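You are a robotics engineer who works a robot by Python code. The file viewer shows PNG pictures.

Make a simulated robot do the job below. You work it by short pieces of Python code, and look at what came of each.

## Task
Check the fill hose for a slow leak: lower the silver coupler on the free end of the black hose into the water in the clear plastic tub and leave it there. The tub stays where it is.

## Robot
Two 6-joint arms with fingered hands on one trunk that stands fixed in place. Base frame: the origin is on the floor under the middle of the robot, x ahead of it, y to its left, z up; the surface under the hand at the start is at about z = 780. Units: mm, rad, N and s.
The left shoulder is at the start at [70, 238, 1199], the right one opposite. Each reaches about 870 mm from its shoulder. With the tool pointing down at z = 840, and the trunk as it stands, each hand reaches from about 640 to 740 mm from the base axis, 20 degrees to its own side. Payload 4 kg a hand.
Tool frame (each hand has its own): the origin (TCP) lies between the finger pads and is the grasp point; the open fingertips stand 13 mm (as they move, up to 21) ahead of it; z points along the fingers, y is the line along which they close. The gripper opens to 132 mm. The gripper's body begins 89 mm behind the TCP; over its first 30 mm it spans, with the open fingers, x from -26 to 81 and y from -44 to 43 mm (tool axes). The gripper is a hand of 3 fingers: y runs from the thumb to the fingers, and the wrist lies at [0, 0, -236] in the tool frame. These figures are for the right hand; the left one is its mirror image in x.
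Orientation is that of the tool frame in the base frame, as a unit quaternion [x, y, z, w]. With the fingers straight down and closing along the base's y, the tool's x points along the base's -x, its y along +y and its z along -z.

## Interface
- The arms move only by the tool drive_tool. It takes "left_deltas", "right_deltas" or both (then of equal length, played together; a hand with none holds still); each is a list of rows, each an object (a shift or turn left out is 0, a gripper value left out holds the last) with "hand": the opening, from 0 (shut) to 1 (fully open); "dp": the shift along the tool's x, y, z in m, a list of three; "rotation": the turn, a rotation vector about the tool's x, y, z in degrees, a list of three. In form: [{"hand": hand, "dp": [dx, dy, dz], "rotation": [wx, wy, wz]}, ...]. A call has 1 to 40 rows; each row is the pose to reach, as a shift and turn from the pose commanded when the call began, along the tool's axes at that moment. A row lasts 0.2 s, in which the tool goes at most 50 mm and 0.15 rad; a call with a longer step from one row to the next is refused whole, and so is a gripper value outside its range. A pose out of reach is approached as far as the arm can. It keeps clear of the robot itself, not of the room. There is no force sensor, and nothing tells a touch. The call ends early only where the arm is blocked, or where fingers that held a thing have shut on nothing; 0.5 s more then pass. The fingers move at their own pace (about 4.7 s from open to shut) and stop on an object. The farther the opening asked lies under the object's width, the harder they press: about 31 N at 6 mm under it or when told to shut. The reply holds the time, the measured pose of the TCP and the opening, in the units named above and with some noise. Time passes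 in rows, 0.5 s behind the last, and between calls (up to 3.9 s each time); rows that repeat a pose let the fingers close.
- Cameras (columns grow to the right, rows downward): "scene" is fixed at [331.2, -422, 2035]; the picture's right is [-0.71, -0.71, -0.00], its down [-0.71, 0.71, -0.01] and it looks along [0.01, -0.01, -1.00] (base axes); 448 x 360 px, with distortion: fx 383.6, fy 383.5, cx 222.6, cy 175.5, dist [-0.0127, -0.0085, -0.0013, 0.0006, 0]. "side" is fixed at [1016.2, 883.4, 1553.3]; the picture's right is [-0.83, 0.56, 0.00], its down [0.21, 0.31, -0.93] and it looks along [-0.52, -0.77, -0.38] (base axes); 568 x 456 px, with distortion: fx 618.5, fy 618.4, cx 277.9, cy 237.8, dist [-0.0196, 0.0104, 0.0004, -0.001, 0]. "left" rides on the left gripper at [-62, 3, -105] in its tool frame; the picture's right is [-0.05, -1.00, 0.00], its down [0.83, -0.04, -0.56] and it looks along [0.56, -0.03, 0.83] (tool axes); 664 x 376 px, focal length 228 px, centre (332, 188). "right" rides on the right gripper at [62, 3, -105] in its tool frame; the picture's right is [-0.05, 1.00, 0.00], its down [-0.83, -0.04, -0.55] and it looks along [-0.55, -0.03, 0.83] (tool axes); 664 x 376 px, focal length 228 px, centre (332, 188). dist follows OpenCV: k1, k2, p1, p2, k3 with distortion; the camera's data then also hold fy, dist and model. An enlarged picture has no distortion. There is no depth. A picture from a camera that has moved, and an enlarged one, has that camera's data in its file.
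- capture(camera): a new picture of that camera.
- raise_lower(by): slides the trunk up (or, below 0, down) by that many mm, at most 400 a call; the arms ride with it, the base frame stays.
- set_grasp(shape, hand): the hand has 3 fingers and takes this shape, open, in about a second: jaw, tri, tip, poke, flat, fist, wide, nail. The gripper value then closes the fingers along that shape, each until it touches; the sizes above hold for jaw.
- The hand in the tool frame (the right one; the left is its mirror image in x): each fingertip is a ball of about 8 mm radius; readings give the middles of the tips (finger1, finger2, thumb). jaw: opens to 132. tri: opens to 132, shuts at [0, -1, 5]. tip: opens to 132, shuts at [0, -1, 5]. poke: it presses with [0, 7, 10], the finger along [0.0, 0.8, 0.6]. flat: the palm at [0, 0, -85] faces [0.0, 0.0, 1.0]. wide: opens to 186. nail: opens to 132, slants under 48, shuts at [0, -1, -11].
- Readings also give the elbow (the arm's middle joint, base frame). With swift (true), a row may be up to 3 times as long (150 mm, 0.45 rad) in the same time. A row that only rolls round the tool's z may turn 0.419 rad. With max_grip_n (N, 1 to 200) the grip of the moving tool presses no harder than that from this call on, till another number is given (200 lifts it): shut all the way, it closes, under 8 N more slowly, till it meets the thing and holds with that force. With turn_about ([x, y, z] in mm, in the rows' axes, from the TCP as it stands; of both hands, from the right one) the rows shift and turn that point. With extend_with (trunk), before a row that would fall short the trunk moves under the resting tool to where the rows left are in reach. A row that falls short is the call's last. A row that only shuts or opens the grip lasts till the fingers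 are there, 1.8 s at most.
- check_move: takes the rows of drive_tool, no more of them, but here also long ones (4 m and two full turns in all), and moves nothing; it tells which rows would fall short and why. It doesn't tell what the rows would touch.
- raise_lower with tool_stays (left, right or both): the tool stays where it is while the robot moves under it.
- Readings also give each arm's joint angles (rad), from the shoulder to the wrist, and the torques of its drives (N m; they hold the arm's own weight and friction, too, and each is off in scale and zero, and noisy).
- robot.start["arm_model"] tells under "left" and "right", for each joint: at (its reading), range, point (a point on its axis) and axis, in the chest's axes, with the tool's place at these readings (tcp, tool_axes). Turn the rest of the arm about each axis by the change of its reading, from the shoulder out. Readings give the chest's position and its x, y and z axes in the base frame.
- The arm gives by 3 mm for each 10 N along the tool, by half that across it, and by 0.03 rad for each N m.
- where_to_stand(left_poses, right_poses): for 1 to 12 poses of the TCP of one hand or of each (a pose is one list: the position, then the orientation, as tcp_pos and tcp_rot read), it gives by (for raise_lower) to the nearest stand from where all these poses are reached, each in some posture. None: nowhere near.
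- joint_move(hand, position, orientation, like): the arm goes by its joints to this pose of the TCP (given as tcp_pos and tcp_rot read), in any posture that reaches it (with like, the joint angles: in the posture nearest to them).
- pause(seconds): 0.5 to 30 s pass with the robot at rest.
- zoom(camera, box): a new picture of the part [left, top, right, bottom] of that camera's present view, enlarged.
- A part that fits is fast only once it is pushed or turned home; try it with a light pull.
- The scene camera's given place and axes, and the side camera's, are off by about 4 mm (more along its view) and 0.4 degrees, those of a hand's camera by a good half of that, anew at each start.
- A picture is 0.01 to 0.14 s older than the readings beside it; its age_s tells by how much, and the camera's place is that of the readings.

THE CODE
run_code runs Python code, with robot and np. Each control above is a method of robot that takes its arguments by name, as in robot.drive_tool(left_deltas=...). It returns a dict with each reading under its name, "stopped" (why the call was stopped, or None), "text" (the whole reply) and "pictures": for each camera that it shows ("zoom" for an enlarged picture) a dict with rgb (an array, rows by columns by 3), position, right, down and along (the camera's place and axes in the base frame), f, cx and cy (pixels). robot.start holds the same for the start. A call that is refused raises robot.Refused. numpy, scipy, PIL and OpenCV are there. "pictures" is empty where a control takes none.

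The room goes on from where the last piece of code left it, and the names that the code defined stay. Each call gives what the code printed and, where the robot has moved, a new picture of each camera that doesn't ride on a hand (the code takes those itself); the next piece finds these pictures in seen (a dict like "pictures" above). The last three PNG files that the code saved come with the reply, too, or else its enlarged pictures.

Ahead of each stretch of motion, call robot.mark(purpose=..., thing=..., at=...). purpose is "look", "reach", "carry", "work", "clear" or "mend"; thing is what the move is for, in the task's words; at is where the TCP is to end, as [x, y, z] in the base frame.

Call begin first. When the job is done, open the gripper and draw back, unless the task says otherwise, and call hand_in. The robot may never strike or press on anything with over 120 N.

Request:
begin()

```text
The code runs in /workdir/runs/start0.
t: 0.0
left_tcp_pos: [314.0, 325.3, 1068.9]
left_tcp_rot: [0.0, 1.0, -0.001, 0.0]
left_opening: 131.9
left_shape: jaw
left_fingertips: [[-12.2, 73.8, 5.2], [12.1, 73.9, 4.9], [-0.3, -75.1, 4.5]]
left_joint angles: [0.22, 2.103, 0.0, 2.424, -1.044, 1.339, -0.841]
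left_joint torques: [6.37, 12.91, 0.01, -2.52, -0.04, -0.01, -0.01]
left_elbow: [65.3, 516.5, 1364.6]
right_tcp_pos: [373.2, -491.0, 1120.2]
right_tcp_rot: [0.0, 1.0, 0.001, 0.0]
right_opening: 131.8
right_shape: jaw
right_fingertips: [[12.0, 74.1, 5.0], [-12.5, 74.2, 5.0], [0.7, -74.3, 4.2]]
right_joint angles: [0.417, 1.658, 0.0, 1.876, -1.356, 1.941, 1.897]
right_joint torques: [6.27, 10.77, 0.15, -1.98, -0.04, 0.1, 0.05]
right_elbow: [88.5, -558.3, 1237.5]
trunk travel left (down, up): [-644.0, 296.0]
chest position: [1.2, -0.3, 1199.1]
chest axes: [[1.0, 0.0002, -0.0014], [-0.0002, 1.0, 0.0004], [0.0014, -0.0004, 1.0]]
at 0 s; pictures: scene, side
```

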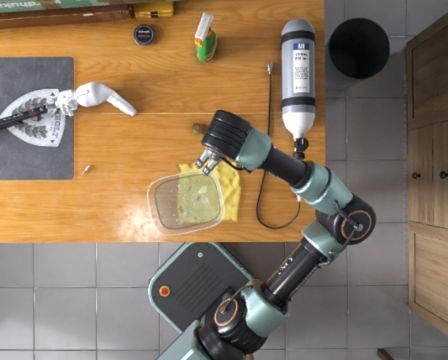

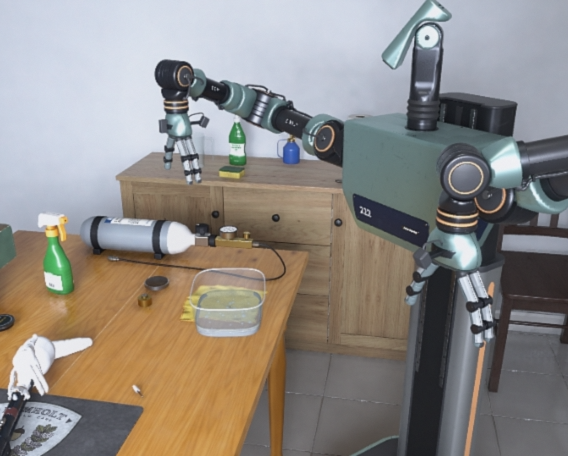

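```python
from PIL import Image
import cv2
def save(p,name):
    Image.fromarray(np.asarray(p['rgb']).astype(np.uint8)).save(name)
print(robot.start.keys())
print(robot.start['arm_model'])
z1=robot.zoom(camera='scene',box=[130,130,330,260]);print(z1['text'])
z1=z1['pictures']['zoom'];save(z1,'z1.png')
z2=robot.zoom(camera='scene',box=[230,10,350,170])['pictures']['zoom'];save(z2,'z2.png')
z3=robot.zoom(camera='side',box=[70,200,320,350])['pictures']['zoom'];save(z3,'z3.png')
for z in (z1,z2,z3): print({k:(v if k!='rgb' else np.shape(v)) for k,v in z.items()})
```

```text
dict_keys(['stopped', 'text', 't', 'left_tcp_pos', 'left_tcp_rot', 'left_opening', 'left_shape', 'left_fingertips', 'left_joint angles', 'left_joint torques', 'left_elbow', 'right_tcp_pos', 'right_tcp_rot', 'right_opening', 'right_shape', 'right_fingertips', 'right_joint angles', 'right_joint torques', 'right_elbow', 'trunk travel left (down, up)', 'chest position', 'chest axes', 'pictures', 'arm_model'])
{'left': {'at': [0.21974, 2.10382, 0.0, 2.42356, -1.04336, 1.33832, -0.8409], 'range': [[-1.15192, 2.96706], [-0.40143, 2.56563], [0.0, 0.0], [0.03491, 2.51327], [-2.86234, 2.86234], [-2.00713, 2.00713], [-3.00197, 3.00197]], 'point': [[68.4, 168.3, 0.5], [68.4, 238.1, 0.4], [57.7, 321.0, 48.1], [61.9, 514.3, 165.8], [154.9, 465.7, 157.4], [310.6, 326.5, 108.3], [310.7, 326.5, 53.3]], 'axis': [[0.0, -1.0, 0.0004], [0.9757, 0.0001, 0.2193], [0.0, 0.0, 0.0], [0.1889, 0.5078, -0.8405], [-0.7257, 0.6488, 0.2289], [0.6667, 0.7453, 0.0012], [-0.0019, 0.0001, 1.0]], 'slides': [False, False, False, False, False, False, False], 'tcp': [311.0, 326.5, -128.1], 'tool_axes': [[-1.0, -0.0001, -0.0019], [-0.0001, 1.0, -0.0001], [0.0019, -0.0001, -1.0]]}, 'right': {'at': [0.41696, 1.65841, 0.0, 1.87658, -1.35699, 1.94081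, 1.8977], 'range': [[-1.15192, 2.96706], [-0.40143, 2.56563], [0.0, 0.0], [0.03491, 2.51327], [-2.86234, 2.86234], [-2.00713, 2.00713], [-3.00197, 3.00197]], 'point': [[68.4, -167.4, 0.6], [68.4, -237.2, 0.6], [65.0, -333.0, 8.3], [84.3, -556.5, 38.5], [180.6, -554.7, 81.2], [369.8, -490.3, 159.1], [369.9, -490.4, 104.1]], 'axis': [[0.0, -1.0, 0.0004], [-0.9137, -0.0002, -0.4063], [0.0, 0.0, 0.0], [-0.4047, 0.0879, 0.9102], [0.8821, 0.2999, 0.3633], [-0.3215, 0.9469, -0.0012], [0.002, -0.0006, -1.0]], 'slides': [False, False, False, False, False, False, False], 'tcp': [370.3, -490.5, -77.3], 'tool_axes': [[-1.0, -0.0004, -0.002], [-0.0004, 1.0, -0.0006], [0.002, -0.0006, -1.0]]}}
2.24 times; it has an f, cx and cy of its own
{'position': array([ 331.2, -422. , 2035. ]), 'right': array([-0.707 , -0.7072, -0.0045]), 'down': array([-0.7072,  0.707 , -0.0122]), 'along': array([ 0.0118, -0.0054, -0.9999]), 'f': 857.4, 'cx': 207.3, 'cy': 135.3, 'age_s': 0.087, 'rgb': (358, 448, 3)}
{'position': array([ 331.2, -422. , 2035. ]), 'right': array([-0.707 , -0.7072, -0.0045]), 'down': array([-0.7072,  0.707 , -0.0122]), 'along': array([ 0.0118, -0.0054, -0.9999]), 'f': 857.0, 'cx': 73.0, 'cy': 370.5, 'age_s': 0.087, 'rgb': (358, 448, 3)}
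{'position': array([1016.2,  883.4, 1553.3]), 'right': array([-0.8284,  0.5601,  0.    ]), 'down': array([ 0.211 ,  0.312 , -0.9264]), 'along': array([-0.5189, -0.7674, -0.3766]), 'f': 1403.2, 'cx': 472.2, 'cy': 142.0, 'age_s': 0.087, 'rgb': (453, 568, 3)}
at 0 s; pictures: z1.png, z2.png, z3.png
```

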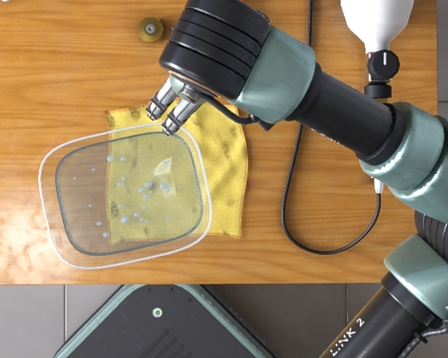

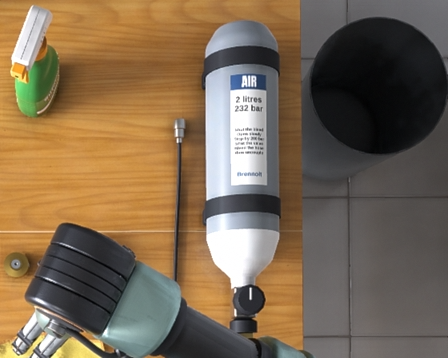

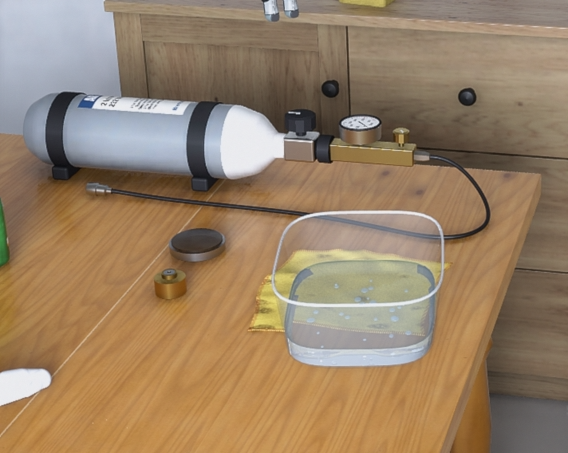

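```python
def zz(cam,box,name=None,up=2):
    z=robot.zoom(camera=cam,box=box)['pictures']['zoom']
    if up!=1:
        z=dict(z); z['rgb']=cv2.resize(np.asarray(z['rgb']).astype(np.uint8),None,fx=up,fy=up,interpolation=cv2.INTER_CUBIC)
        z['f']*=up; z['cx']=(z['cx']+.5)*up-.5; z['cy']=(z['cy']+.5)*up-.5
    if name: save(z,name)
    return z
def ray(p,u,v):
    d=np.array(p['along'])+np.array(p['right'])*(u-p['cx'])/p['f']+np.array(p['down'])*(v-p['cy'])/p['f']
    return np.array(p['position'],float),d/np.linalg.norm(d)
def onz(p,u,v,z):
    o,d=ray(p,u,v); return o+d*(z-o[2])/d[2]
def tri(*obs):
    A=np.zeros((3,3));b=np.zeros(3);rs=[]
    for p,u,v in obs:
        o,d=ray(p,u,v);M=np.eye(3)-np.outer(d,d);A+=M;b+=M@o;rs.append((o,M))
    x=np.linalg.solve(A,b)
    return x,[round(float(np.linalg.norm(M@(x-o))),1) for o,M in rs]
def proj(p,x):
    d=np.array(x,float)-p['position'];z=d@p['along']
    return np.array([p['cx']+p['f']*(d@p['right'])/z,p['cy']+p['f']*(d@p['down'])/z])
np.set_printoptions(precision=3,suppress=True)
a=zz('scene',[240,45,300,105],'a.png')
b=zz('side',[90,230,170,290],'b.png')
r=robot.capture(camera='right');print(r['text']);c=r['pictures']['right'];save(c,'c.png')
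print({k:(v if k!='rgb' else np.shape(v)) for k,v in c.items()})
```

```text
taken
{'position': array([ 310.7, -487.5, 1224.7]), 'right': array([0.053, 0.999, 0.   ]), 'down': array([ 0.831, -0.044,  0.554]), 'along': array([ 0.553, -0.029, -0.832]), 'f': 228.5, 'cx': 332.0, 'cy': 188.0, 'age_s': 0.076, 'rgb': (376, 664, 3)}
at 0 s; pictures: a.png, b.png, c.png
```

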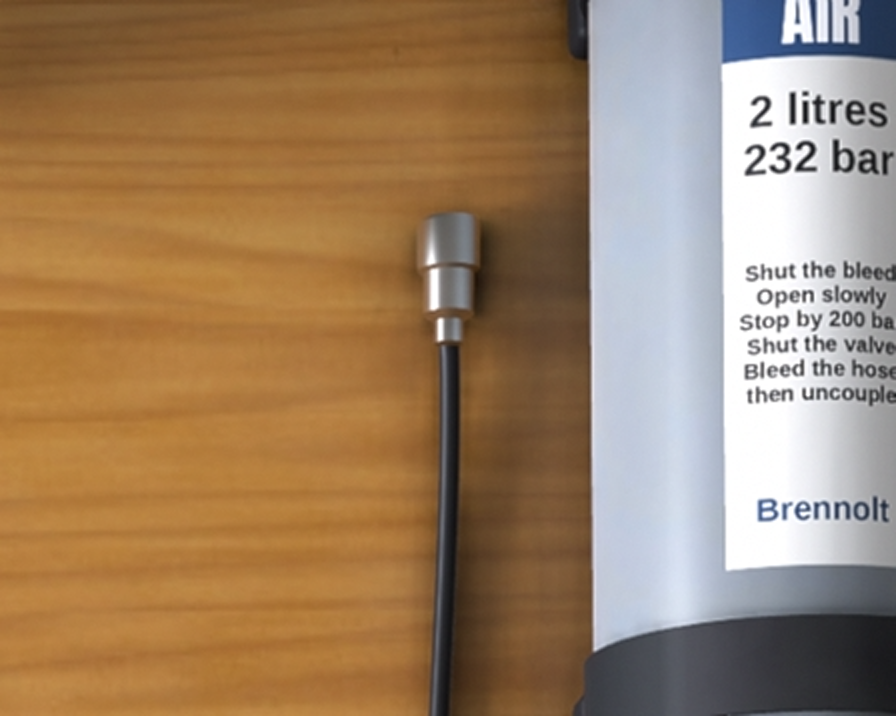

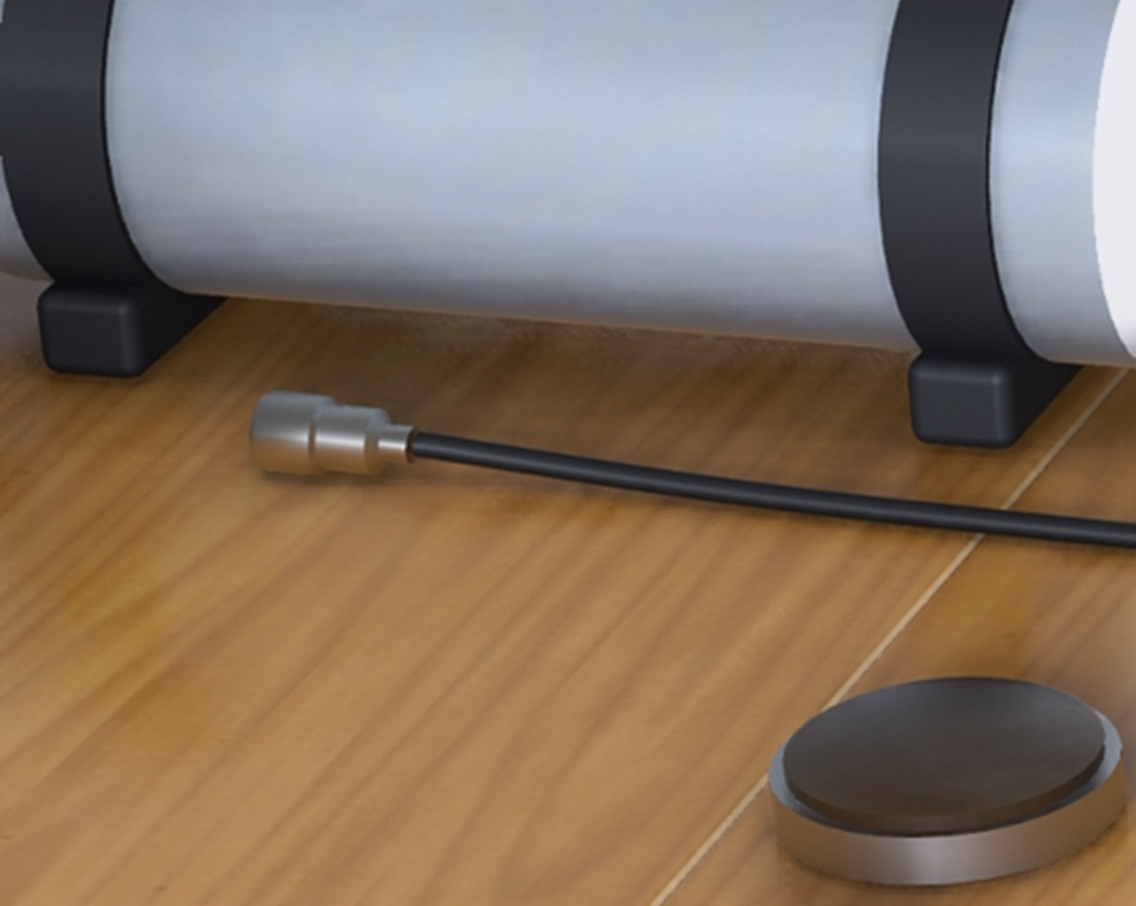

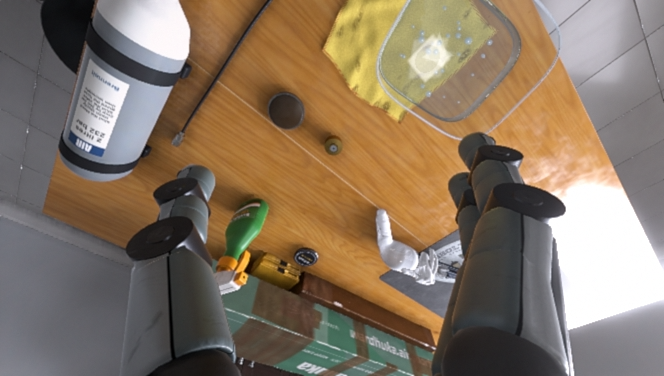

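```python
print('tip',tri((a,450,214),(b,254,430)))
print('neck end',tri((a,449,344),(b,412,444)))
print('mid',tri((a,450,266),(b,318,436),(c,178,140)))
print('mid',tri((a,450,266),(b,318,436)))
print('tank side',onz(a,590,266,845))
d=zz('scene',[140,150,250,245],'a2.png')
e=zz('side',[170,250,290,345],'b2.png')
f=zz('side',[180,205,300,300],'c2.png')
```

```text
tip (array([ 493.854, -793.392,  803.645]), [0.3, 0.3])
neck end (array([ 469.038, -768.212,  803.556]), [0.5, 0.5])
mid (array([ 476.681, -793.208,  797.412]), [11.3, 3.5, 13.0])
mid (array([ 483.795, -783.402,  803.464]), [0.5, 0.5])
tank side [ 453.215 -797.209  845.   ]
at 0 s; pictures: a2.png, b2.png, c2.png
```

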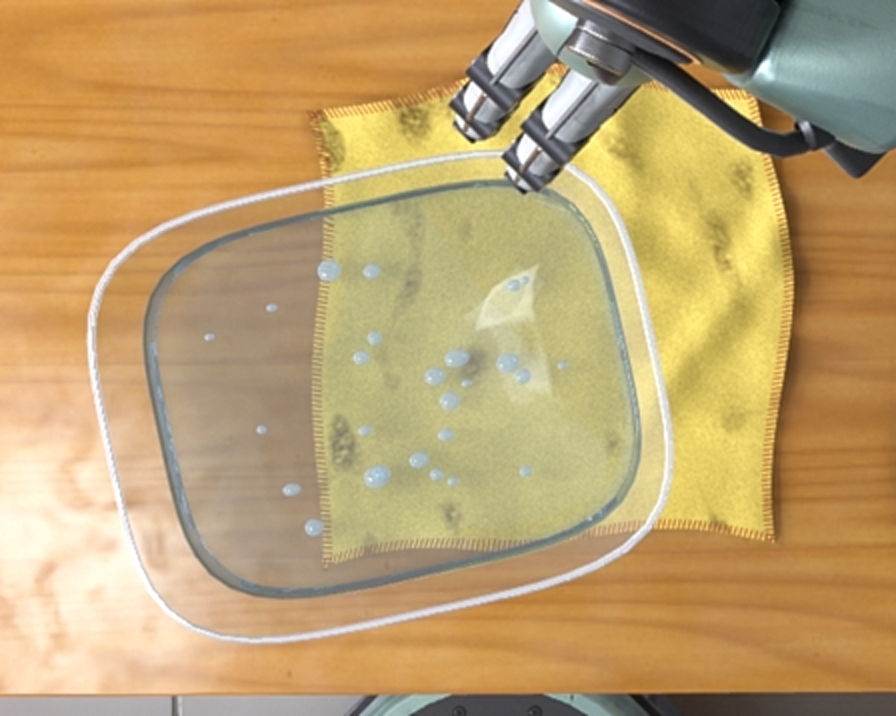

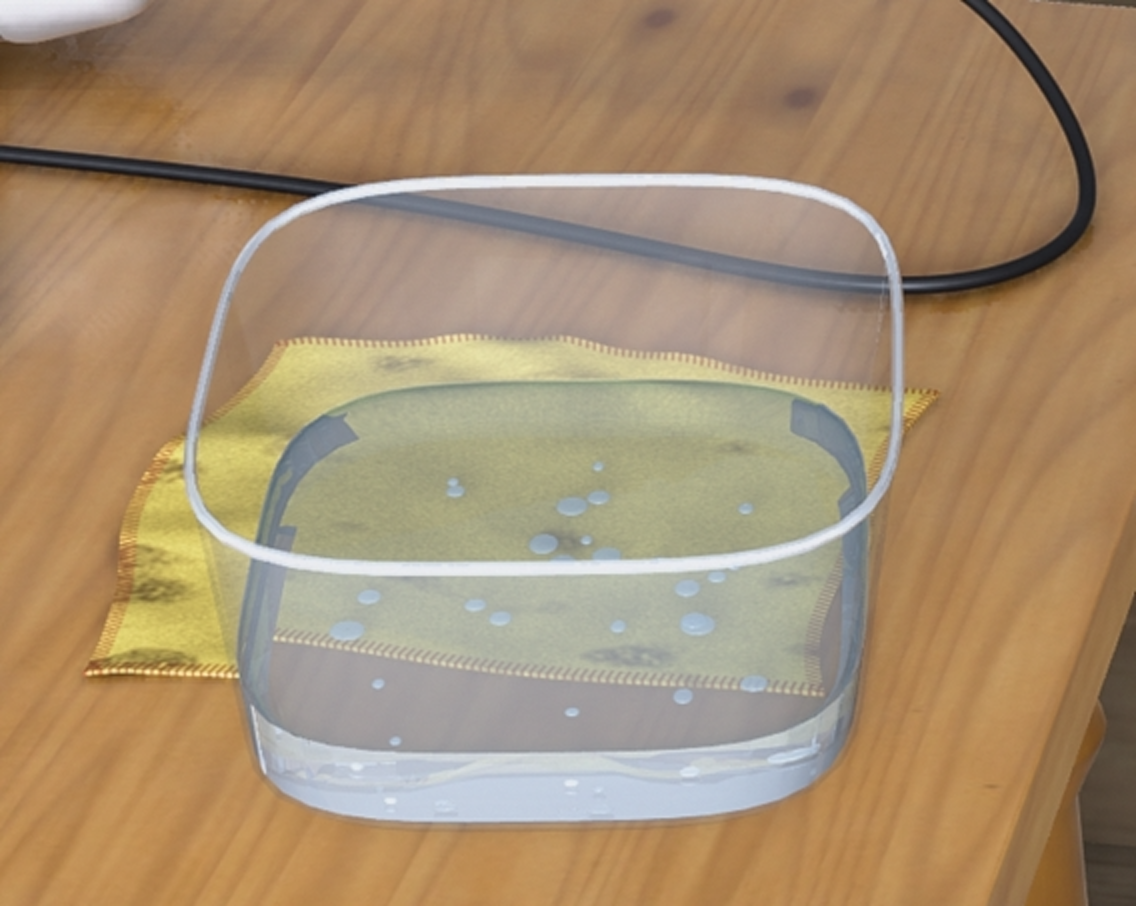

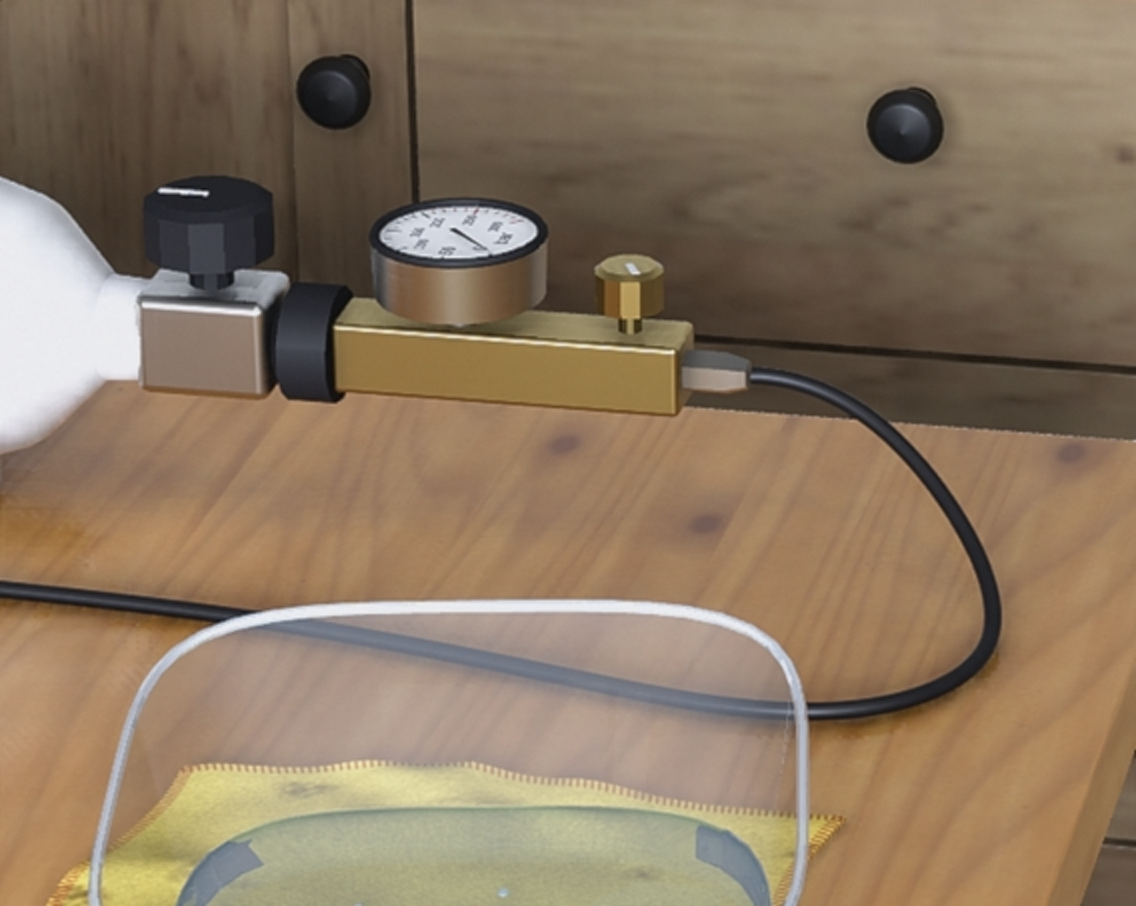

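```python
g=zz('right',[130,60,370,190],'a3.png')
h=zz('right',[310,0,580,150],'b3.png')
i_=zz('scene',[240,160,330,240],'c3.png')
print(g['rgb'].shape)
print('cloth corners',tri((d,312,112),(e,86,675)),tri((d,775,541),(e,939,392)),tri((d,752,91),(e,279,341)))
print('bubbles',tri((d,328,270),(e,346,630)),tri((d,376,476),(e,697,623)),tri((d,526,471),(e,745,508)),tri((d,209,337),(e,395,741)))
```

```text
(752, 1328, 3)
cloth corners (array([ 474.945, -348.489,  795.762]), [0.0, 0.0]) (array([ 204.415, -358.981,  795.76 ]), [0.0, 0.0]) (array([ 347.315, -488.073,  798.441]), [0.4, 0.4])
bubbles (array([ 420.798, -306.874,  811.322]), [0.1, 0.1]) (array([ 344.492, -259.595,  811.333]), [0.3, 0.3]) (array([ 301.259, -306.082,  811.135]), [0.1, 0.1]) (array([ 436.53 , -251.179,  810.892]), [0.1, 0.1])
at 0 s; pictures: a3.png, b3.png, c3.png
```

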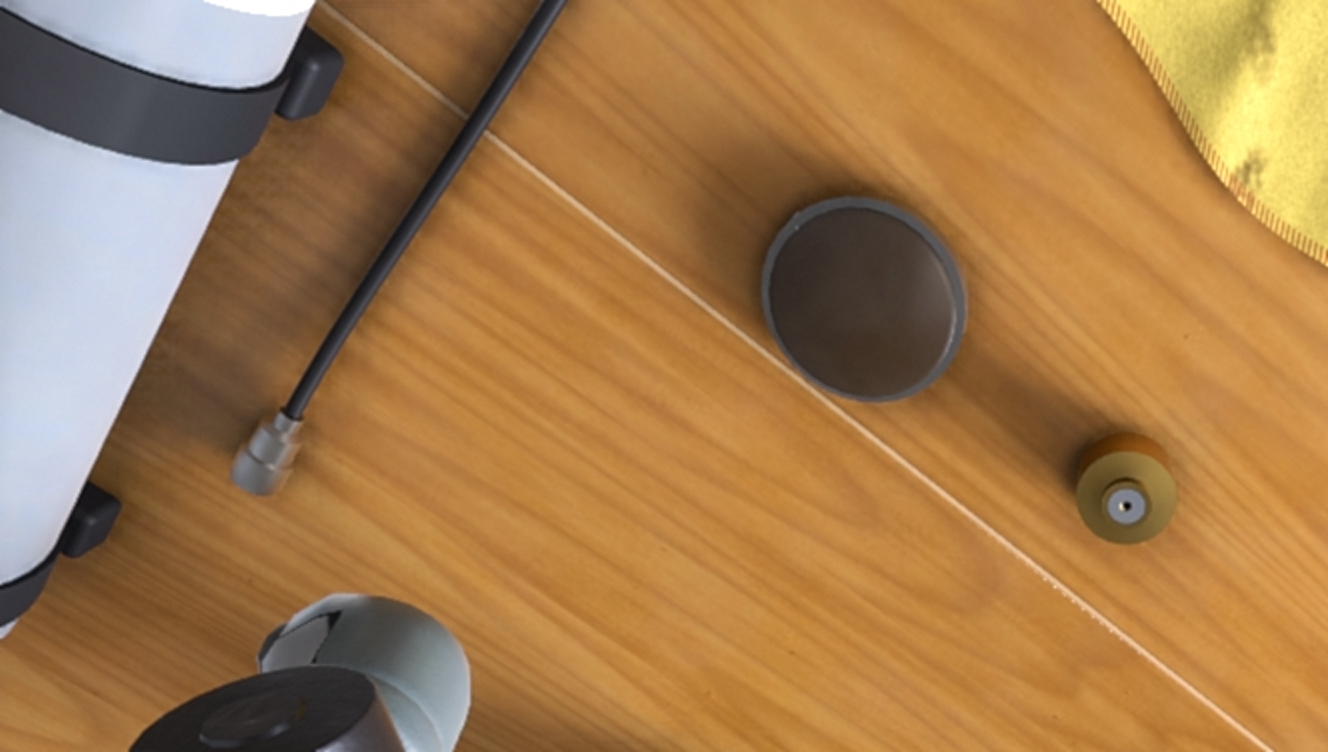

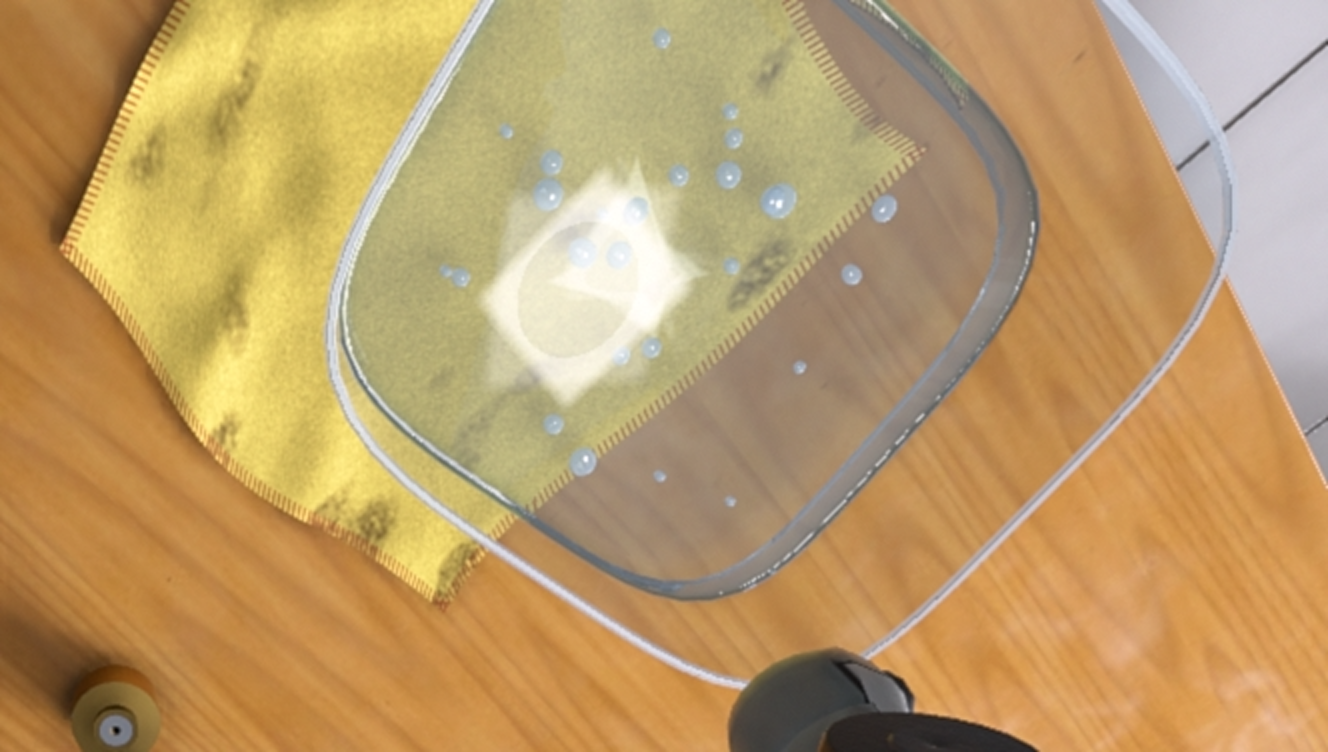

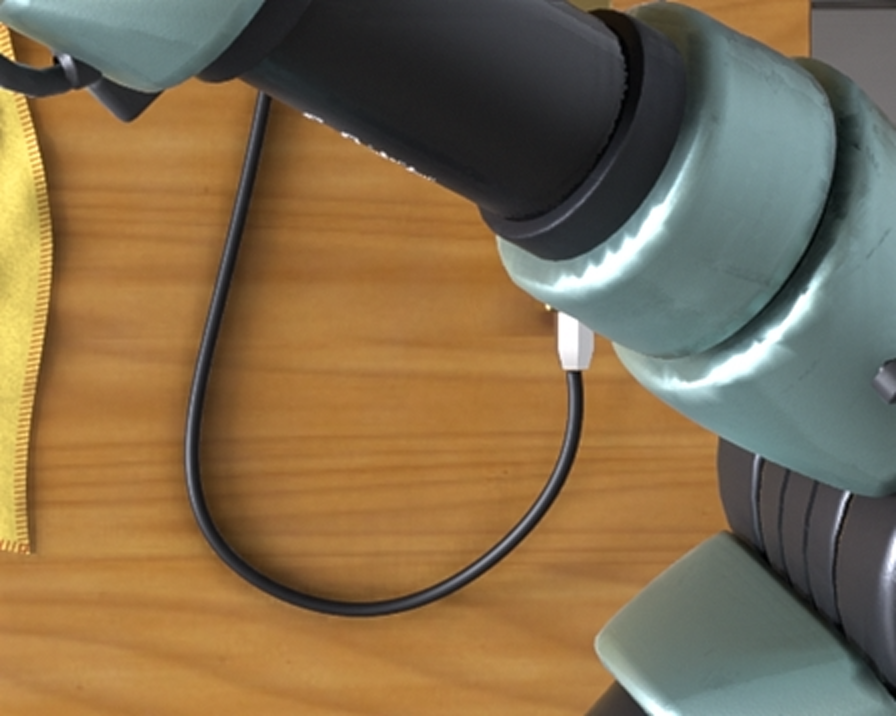

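```python
from scipy.optimize import least_squares
from scipy.spatial.transform import Rotation as Rot
j=zz('side',[150,110,220,200],'a4.png')
k=zz('side',[390,240,520,360],'b4.png')
l=zz('scene',[175,115,235,185],'c4.png')
pts={
 'neck':[('scene',a,449,344),('side',b,412,444),('right',g,291,416)],
 'c1':[('scene',d,312,112),('side',e,86,675),('right',h,443,608)],
 'c2':[('scene',d,775,541),('side',e,939,392)],
 'c3':[('scene',d,752,91),('side',e,279,341),('right',h,61,247)],
 'b1':[('scene',d,328,270),('side',e,346,630),('right',h,583,461)],
 'b2':[('scene',d,376,476),('side',e,697,623),('right',h,779,201)],
 'b3':[('scene',d,526,471),('side',e,745,508),('right',h,662,39)],
 'b4':[('scene',d,209,337),('side',e,395,741),('right',h,730,501)],
 'b5':[('scene',d,562,366),('side',e,598,466),('right',h,506,131)],
 'root':[('scene',i_,574,371),('side',f,750,376)],
}
for n,o in pts.items(): print(n,tri(*[x[1:] for x in o]))
def Rq(q): return Rot.from_quat(q).as_matrix()
s=robot.start
for side,pic in (('right',j),('left',k),('right',l)):
    for t in s[side+'_fingertips']:
        w=np.array(s[side+'_tcp_pos'])+Rq(s[side+'_tcp_rot'])@t
        print(side,w,proj(pic,w))
```

```text
neck (array([ 461.708, -777.803,  797.544]), [11.4, 3.6, 13.2])
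c1 (array([ 468.954, -356.265,  786.241]), [10.9, 4.3, 11.1])
c2 (array([ 204.415, -358.981,  795.76 ]), [0.0, 0.0])
c3 (array([ 339.557, -497.101,  792.085]), [11.8, 2.7, 12.6])
b1 (array([ 413.691, -315.364,  801.208]), [12.2, 4.4, 12.2])
b2 (array([ 337.112, -267.632,  802.15 ]), [11.9, 3.4, 11.7])
b3 (array([ 293.862, -314.378,  803.207]), [11.6, 2.7, 11.4])
b4 (array([ 429.99 , -258.932,  800.505]), [11.7, 4.6, 11.7])
b5 (array([ 314.411, -357.202,  803.438]), [12.0, 2.8, 11.9])
root (array([ 121.337, -538.668,  849.799]), [0.3, 0.3])
right [ 361.2   -416.89  1115.348] [734.434 715.014]
right [ 385.7   -416.79  1115.348] [643.381 731.808]
right [ 372.5   -565.291 1115.851] [428.869 581.958]
left [ 326.2    399.089 1063.552] [760.336 783.044]
left [ 301.9    399.19  1063.852] [841.236 745.338]
left [ 314.3    250.191 1064.55 ] [251.89 465.73]
right [ 361.2   -416.89  1115.348] [540.057 592.668]
right [ 385.7   -416.79  1115.348] [465.914 519.087]
right [ 372.5   -565.291 1115.851] [953.524 111.206]
at 0 s; pictures: a4.png, b4.png, c4.png
```

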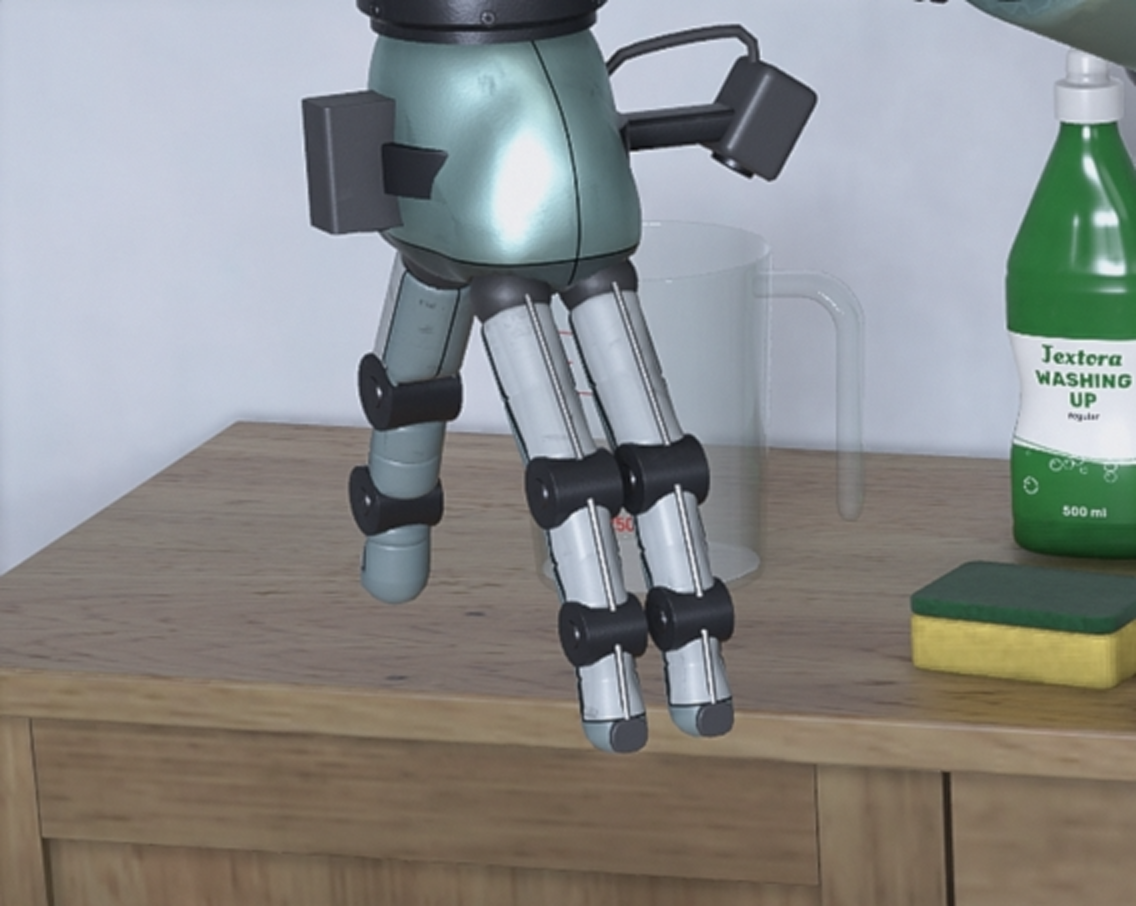

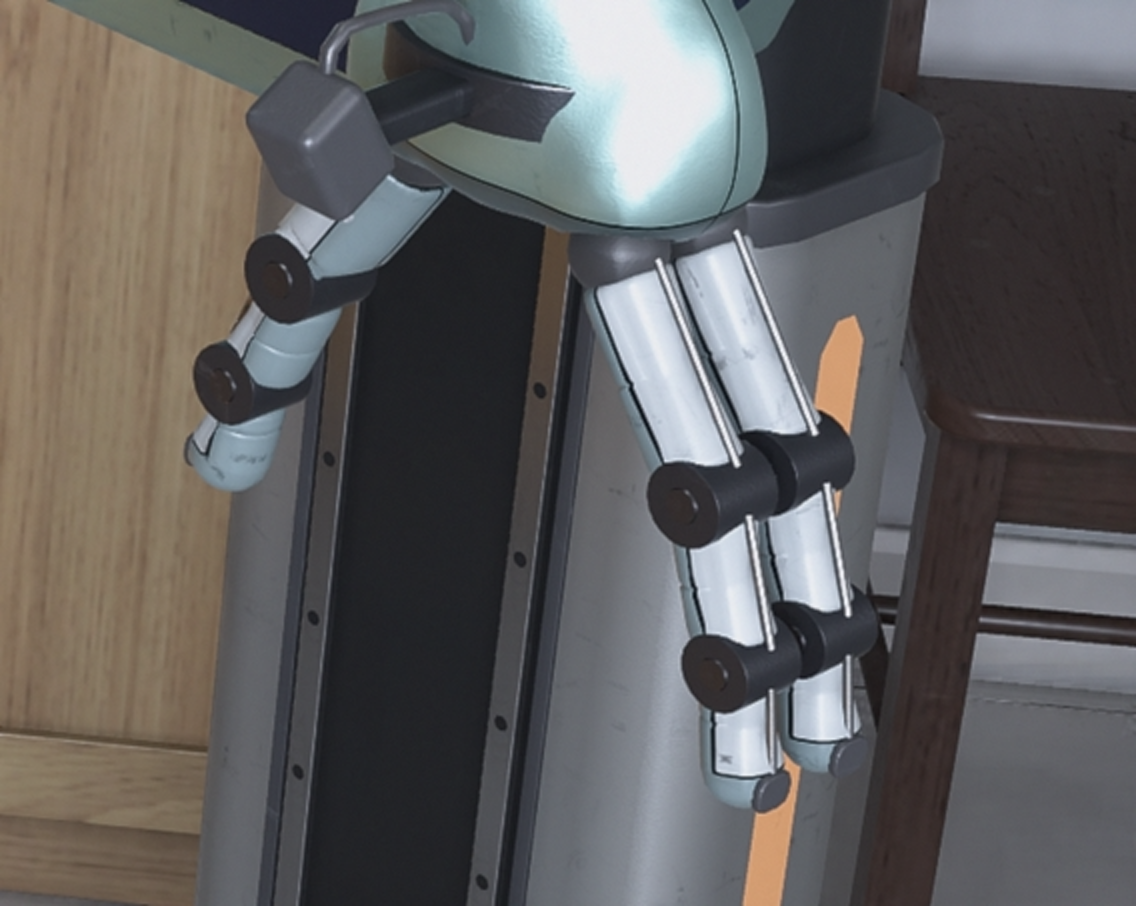

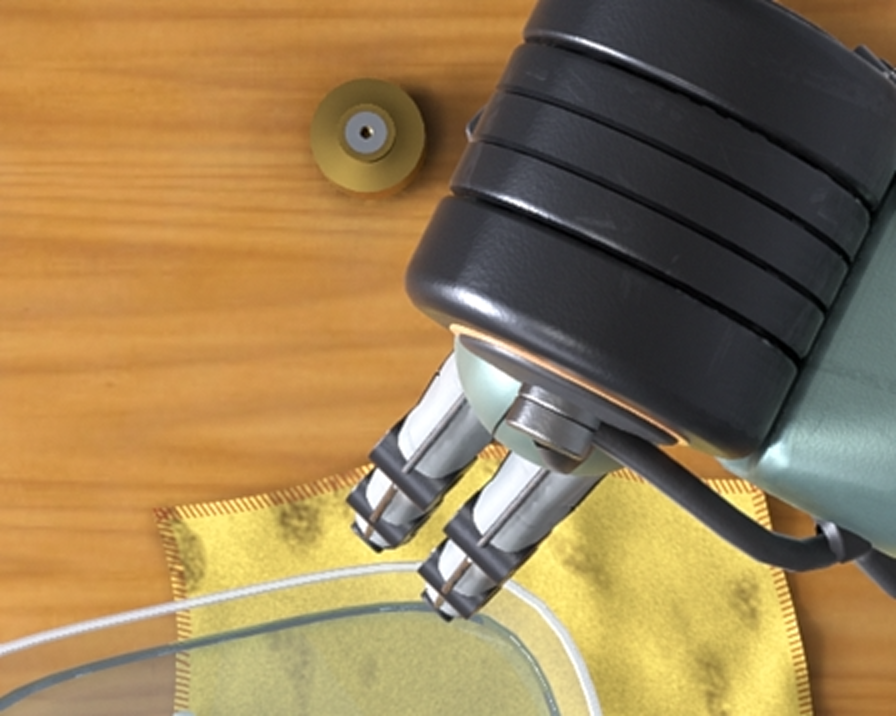

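```python
def tipsw(s,side):
    return [np.array(s[side+'_tcp_pos'])+Rq(s[side+'_tcp_rot'])@t for t in s[side+'_fingertips']]
TR=tipsw(s,'right');TL=tipsw(s,'left')
known=[('side',j,699,706,TR[0],1),('side',j,613,722,TR[1],1),('side',j,396,571,TR[2],1),
       ('side',k,741,772,TL[0],1),('side',k,820,736,TL[1],1),('side',k,232,454,TL[2],1),
       ('scene',l,459,584,TR[0],1.5),('scene',l,387,514,TR[1],1.5)]
pts['brass']=[('scene',l,366,132),('right',g,1126,506)]
cams=['scene','side','right']
def corr(p,cam,X):
    i=cams.index(cam);dx=X[6*i:6*i+3];w=X[6*i+3:6*i+6]
    B=np.array([p['right'],p['down'],p['along']]).T
    B2=B@Rot.from_rotvec(np.radians(w)).as_matrix()
    q=dict(p);q['position']=np.array(p['position'])+B@dx;q['right'],q['down'],q['along']=B2.T
    return q
names=list(pts)
def res(X):
    r=[]
    for i,cn in enumerate(cams):
        sc=1 if cn!='right' else .55
        r+=list(X[6*i:6*i+3]/(np.array([4,4,6])*sc))+list(X[6*i+3:6*i+6]/(.4*sc))
    def e_(cam,p,u,v,x,sg):
        q=corr(p,cam,X);return list((proj(q,x)-[u,v])/q['f']*((x-q['position'])@q['along'])/sg)
    for cam,p,u,v,x,sg in known: r+=e_(cam,p,u,v,x,sg)
    for n,nm in enumerate(names):
        x=X[18+3*n:21+3*n]
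        for cam,p,u,v in pts[nm]: r+=e_(cam,p,u,v,x,.6)
    return np.array(r)
X0=np.concatenate([np.zeros(18)]+[tri(*[x[1:] for x in pts[n]])[0] for n in names])
sol=least_squares(res,X0);X=sol.x
print(X[:18].reshape(3,6),sol.cost)
for n,nm in enumerate(names):print(nm,X[18+3*n:21+3*n])
print(res(X)[18:])
```

```text
[[ 5.968  1.424 -0.756 -0.003  0.761  0.278]
 [ 1.469  1.406  3.402 -0.039  0.216  0.09 ]
 [-0.263  0.868 -0.368  0.053  0.073  0.094]] 11.62595934497092
neck [ 452.402 -788.583  789.947]
c1 [ 460.288 -362.545  782.987]
c2 [ 186.327 -372.563  782.34 ]
c3 [ 330.028 -504.018  784.829]
b1 [ 405.18  -321.236  797.66 ]
b2 [ 328.631 -272.885  797.965]
b3 [ 284.997 -319.425  798.   ]
b4 [ 421.596 -264.989  797.362]
b5 [ 305.479 -362.574  798.028]
root [ 101.559 -553.777  837.149]
brass [ 494.627 -494.048  808.807]
[ 0.669 -0.331 -0.627 -0.114 -0.131  0.268 -0.164  0.049  0.223 -0.33
 -0.244  0.405  0.521  0.482  0.127 -0.022  0.219  0.116 -0.342 -0.18
  0.255 -0.161 -1.823  0.168  0.788 -0.466 -1.576 -0.508 -0.054 -0.195
  0.202 -0.028  0.598  0.574  0.248  0.037 -0.06   0.897  0.728  0.001
  0.48   0.2    0.25   0.88   0.245  0.285 -0.657  0.151  0.238 -0.138
 -0.358 -0.167 -0.545  0.117  0.062 -0.673  0.08  -0.401  0.265  0.065
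  0.186  0.035  0.36  -0.488 -0.269  0.195  0.641 -0.23  -0.013 -0.048
  0.05  -0.007 -0.018  0.024 -0.029  0.006]
at 0 s; pictures: none, as the robot has not moved
```

```python
A_,B_,D_,E_,F_,G_,H_,I_=corr(a,'scene',X),corr(b,'side',X),corr(d,'scene',X),corr(e,'side',X),corr(f,'side',X),corr(g,'right',X),corr(h,'right',X),corr(i_,'scene',X)
rim_s=[(91,330),(100,280),(130,242),(200,212),(320,184),(440,160),(500,154),(570,170),(610,205),(640,275),(662,380),(671,460),(660,515),(620,555),(520,589),(400,617),(280,640),(220,638),(170,613),(135,555),(110,460)]
rim_e=[(190,460),(205,360),(240,260),(300,210),(400,187),(550,180),(700,181),(800,190),(860,216),(890,265),(898,350),(895,450),(870,505),(800,548),(700,563),(550,568),(400,569),(300,561),(230,538),(197,502)]
wat_s=[(146,340),(155,290),(190,255),(260,228),(400,197),(480,182),(560,195),(600,240),(625,320),(640,420),(635,480),(600,520),(500,556),(400,582),(290,599),(230,588),(190,545),(165,460)]
wat_e=[(240,670),(255,560),(275,470),(320,415),(400,390),(550,381),(700,381),(800,393),(850,430),(866,500),(866,600),(855,680),(800,724),(700,745),(550,752),(400,752),(300,738),(255,708)]
from scipy.interpolate import splprep,splev
def dense(P):
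    P=np.array(P+[P[0]],float);t,_=splprep(P.T,s=0,per=True);return np.array(splev(np.linspace(0,1,2000),t)).T
def fitz(ps,pe):
    De=dense(pe);best=[]
    for z in np.arange(780,920,.5):
        q=np.array([proj(E_,onz(D_,u,v,z)) for u,v in ps])
        best.append((np.mean([np.min(np.linalg.norm(De-x,axis=1)) for x in q]),z))
    return min(best)
er,zr=fitz(rim_s,rim_e);ew,zw=fitz(wat_s,wat_e);print(er,zr,ew,zw)
RIM=np.array([onz(D_,u,v,zr) for u,v in dense(rim_s)[::20]]);WAT=np.array([onz(D_,u,v,zw) for u,v in dense(wat_s)[::20]])
print(cv2.minAreaRect(RIM[:,:2].astype(np.float32)),cv2.minAreaRect(WAT[:,:2].astype(np.float32)))
tip=tri((A_,450,214),(B_,254,430))[0];neck=tri((A_,449,344),(B_,412,444),(G_,291,416))[0]
print(tip,neck,np.linalg.norm(tip-neck),'dia',60/A_['f']*1245,50/A_['f']*1245,18/A_['f']*1245)
Z1,Z2=corr(z1,'scene',X),corr(z2,'scene',X)
# hose path: scene points, height from the side view
side_h=[(F_,u,v) for u,v in [(750,376),(800,383),(850,405),(900,445),(950,505),(980,560),(993,610),(980,655),(940,688),(880,706),(810,711),(700,704),(600,688),(450,658),(300,627),(150,603),(0,590)]]+[(B_,u,v) for u,v in [(1136,535),(900,511),(700,486),(550,463),(412,444)]]
S0=corr(z3,'side',X)
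SH=np.array([proj(S0,ray(p,u,v)[0]+1000*ray(p,u,v)[1]) for p,u,v in side_h])
t_,_=splprep(SH.T,s=0);SHd=np.array(splev(np.linspace(0,1,4000),t_)).T
sc_h=[(I_,u,v) for u,v in [(574,371),(573,430),(553,490),(510,543),(450,586),(400,604),(350,609),(290,596),(230,558),(197,505),(191,450),(205,360),(235,230),(263,95)]]+[(Z1,311,40),(Z2,176,270),(Z2,177,232),(A_,440,710),(A_,446,520),(A_,449,344)]
HP=[]
for p,u,v in sc_h:
    zs=np.arange(775,850,.5);z=zs[np.argmin([np.min(np.linalg.norm(SHd-proj(S0,onz(p,u,v,z)),axis=1)) for z in zs])]
    HP.append(onz(p,u,v,z))
HP=np.array(HP);print(HP);print('len',np.cumsum(np.linalg.norm(np.diff(HP,axis=0),axis=1)))
print('tank edge',onz(A_,590,266,837),onz(Z2,279,140,837),onz(Z2,206,140,837),onz(Z2,242,21,837))
print('tin',tri((G_,864,298),(B_,945,755)))
```

```text
3.280666908062607 867.5 2.6360217423832397 810.0
((349.8084411621094, -306.08837890625), (225.1066131591797, 177.82064819335938), 57.2087516784668) ((348.50592041015625, -305.75238037109375), (202.94973754882812, 159.6090087890625), 56.979896545410156)
[ 477.415 -814.069  790.018] [ 452.401 -788.504  790.014] 35.76684431886693 dia 16.335724282715184 13.613103568929322 4.900717284814555
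[[ 101.467 -553.717  837.   ]
 [  86.84  -538.971  835.   ]
 [  75.119 -519.823  825.5  ]
 [  70.302 -496.525  813.5  ]
 [  72.013 -471.073  800.   ]
 [  80.495 -453.762  801.   ]
 [  95.933 -439.575  821.5  ]
 [ 107.83  -427.984  784.5  ]
 [ 133.208 -422.435  785.   ]
 [ 155.469 -427.694  786.   ]
 [ 171.031 -440.397  785.5  ]
 [ 190.225 -467.372  783.5  ]
 [ 215.748 -508.884  783.   ]
 [ 243.224 -551.109  784.   ]
 [ 319.231 -649.764  783.   ]
 [ 325.319 -654.385  784.   ]
 [ 363.431 -694.88   785.   ]
 [ 384.012 -716.494  785.   ]
 [ 419.403 -754.21   787.5  ]
 [ 452.569 -788.498  790.   ]]
len [ 20.866  45.244  71.89  100.751 120.054 149.377 189.934 215.917 238.812
 258.907 292.075 340.808 391.195 515.738 523.446 579.064 608.909 660.69
 708.46 ]
tank edge [ 435.921 -815.692  837.   ] [ 351.093 -877.144  837.   ] [ 423.969 -804.617  837.   ] [ 506.093 -960.134  837.   ]
tin (array([ 422.636, -578.634,  793.358]), [0.9, 0.9])
at 0 s; pictures: none, as the robot has not moved
```

```python
U=np.array([-1,-1,0])/2**.5;V=np.array([1,-1,0])/2**.5;Zh=np.array([0,0,1.])
def uv(x): return np.array([np.dot(x,U),np.dot(x,V),x[2]])
def ontool(p,u,v,st,side,xt):
    o,dd=ray(p,u,v);R=Rq(st[side+'_tcp_rot']);o=R.T@(o-st[side+'_tcp_pos']);dd=R.T@dd
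    return o+dd*(xt-o[0])/dd[0]
K_,J_=corr(k,'side',X),corr(j,'side',X)
for n,u,v,xt in [('th mid',275,279,-11),('th dist',215,384,-10.5),('th tip',232,454,0),('f base',620,245,-12),('f mid',680,506,-23),('f dist',710,675,-22.5),('f tip',741,772,-12)]:
    print(n,ontool(K_,u,v,s,'left',xt))
print('knuckle radius',43/K_['f']*960,38/K_['f']*970)
def Rtool(head,pitch,roll):
    # head: heading of -x (deg); pitch: fingers lean forward; roll: fingers lean to thumb side
    hd=np.array([np.cos(np.radians(head)),np.sin(np.radians(head)),0]);x=-hd;z=-Zh;y=np.cross(z,x)
    return np.array([x,y,z]).T@Rot.from_euler('YX',[-pitch,roll],degrees=True).as_matrix()
def row(p0,R0,p,R,hand=None):
    r={'dp':[float(t) for t in R0.T@(np.array(p)-p0)/1000],'rotation':[float(t) for t in Rot.from_matrix(R0.T@R).as_rotvec(degrees=True)]}
    if hand is not None:r['hand']=float(hand)
    return r
P0=np.array(s['right_tcp_pos']);R0=Rq(s['right_tcp_rot'])
ax=(tip-neck)/np.linalg.norm(tip-neck);gc=tip-ax*16
print(gc,uv(gc),np.degrees(np.arctan2(ax[1],ax[0])))
for pitch in (0,10,13,15,18,22,26):
    R=Rtool(-45,pitch,0);p=gc-R[:,2]*6-U*15
    w=robot.where_to_stand(right_poses=[list(map(float,p))+list(map(float,Rot.from_matrix(R).as_quat()))])
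    print(pitch,R[:,2],w['text'])
    print('   ',robot.check_move(right_deltas=[row(P0,R0,p,R)])['text'])
m=zz('right',[100,120,600,376],'a5.png')
```

```text
th mid [-11.    -57.694 -48.931]
th dist [-10.5   -72.318 -17.495]
th tip [  0.    -75.072   4.081]
f base [-12.     29.932 -91.754]
f mid [-23.     59.728 -50.877]
f dist [-22.5    71.286 -18.961]
f tip [-12.     73.852   5.152]
knuckle radius 8.869789428448646 7.920068758057584
[ 466.225 -802.633  790.016] [237.876 897.218 790.016] -45.62423443936259
0 [ 0.  0. -1.] by: None
    right hand would fall short: row 1 (row 1: joint 5 at its end (1 is at the shoulder); short by 443.0 mm and 0.768 rad; no clear posture reaches the last pose from here; with extend_with the robot looks for a place from which the rows are in reach)
right fingertips at the last pose, as now bent (base frame): [[520.0, -732.0, 792.0], [537.0, -749.0, 792.0], [423.0, -846.0, 793.0]]
10 [ 0.123 -0.123 -0.985] by: None
    right hand would fall short: row 1 (row 1: joint 5 at its end (1 is at the shoulder); short by 442.0 mm and 0.785 rad; no clear posture reaches the last pose from here; it does with the tool turned by [-0.367, -0.367, 0.0] rad about the base axes; with extend_with the robot looks for a place from which the rows are in reach)
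right fingertips at the last pose, as now bent (base frame): [[520.0, -732.0, 790.0], [536.0, -748.0, 794.0], [423.0, -845.0, 793.0]]
13 [ 0.159 -0.159 -0.974] by: None
    right hand would fall short: row 1 (row 1: joint 5 at its end (1 is at the shoulder); short by 442.0 mm and 0.803 rad; the last pose is in reach with the trunk moved by -100.0 mm; with extend_with the robot looks for a place from which the rows are in reach)
right fingertips at the last pose, as now bent (base frame): [[520.0, -732.0, 789.0], [536.0, -748.0, 794.0], [422.0, -845.0, 793.0]]
15 [ 0.183 -0.183 -0.966] by: None
    right hand would fall short: row 1 (row 1: the arm can't take that pose from this posture; short by 442.0 mm and 0.82 rad; the last pose is in reach with the trunk moved by -50.0 mm; with extend_with the robot looks for a place from which the rows are in reach)
right fingertips at the last pose, as now bent (base frame): [[520.0, -732.0, 789.0], [536.0, -748.0, 795.0], [422.0, -845.0, 793.0]]
18 [ 0.219 -0.219 -0.951] by: None
    right hand would fall short: row 1 (row 1: joint 5 at its end (1 is at the shoulder); short by 446.0 mm and 0.82 rad; another posture of the arm reaches the last pose; with extend_with the robot looks for a place from which the rows are in reach)
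right fingertips at the last pose, as now bent (base frame): [[520.0, -732.0, 788.0], [536.0, -748.0, 795.0], [422.0, -845.0, 793.0]]
22 [ 0.265 -0.265 -0.927] by: -200.0
    right hand would fall short: row 1 (row 1: joint 5 at its end (1 is at the shoulder); short by 446.0 mm and 0.855 rad; another posture of the arm reaches the last pose; with extend_with the robot looks for a place from which the rows are in reach)
right fingertips at the last pose, as now bent (base frame): [[520.0, -732.0, 787.0], [536.0, -748.0, 796.0], [422.0, -845.0, 793.0]]
26 [ 0.31  -0.31  -0.899] by: -200.0
    right hand would fall short: row 1 (row 1: joint 5 at its end (1 is at the shoulder); short by 446.0 mm and 0.873 rad; another posture of the arm reaches the last pose; with extend_with the robot looks for a place from which the rows are in reach)
right fingertips at the last pose, as now bent (base frame): [[520.0, -732.0, 786.0], [535.0, -748.0, 797.0], [422.0, -845.0, 793.0]]
at 0 s; pictures: scene, side, a5.png
```

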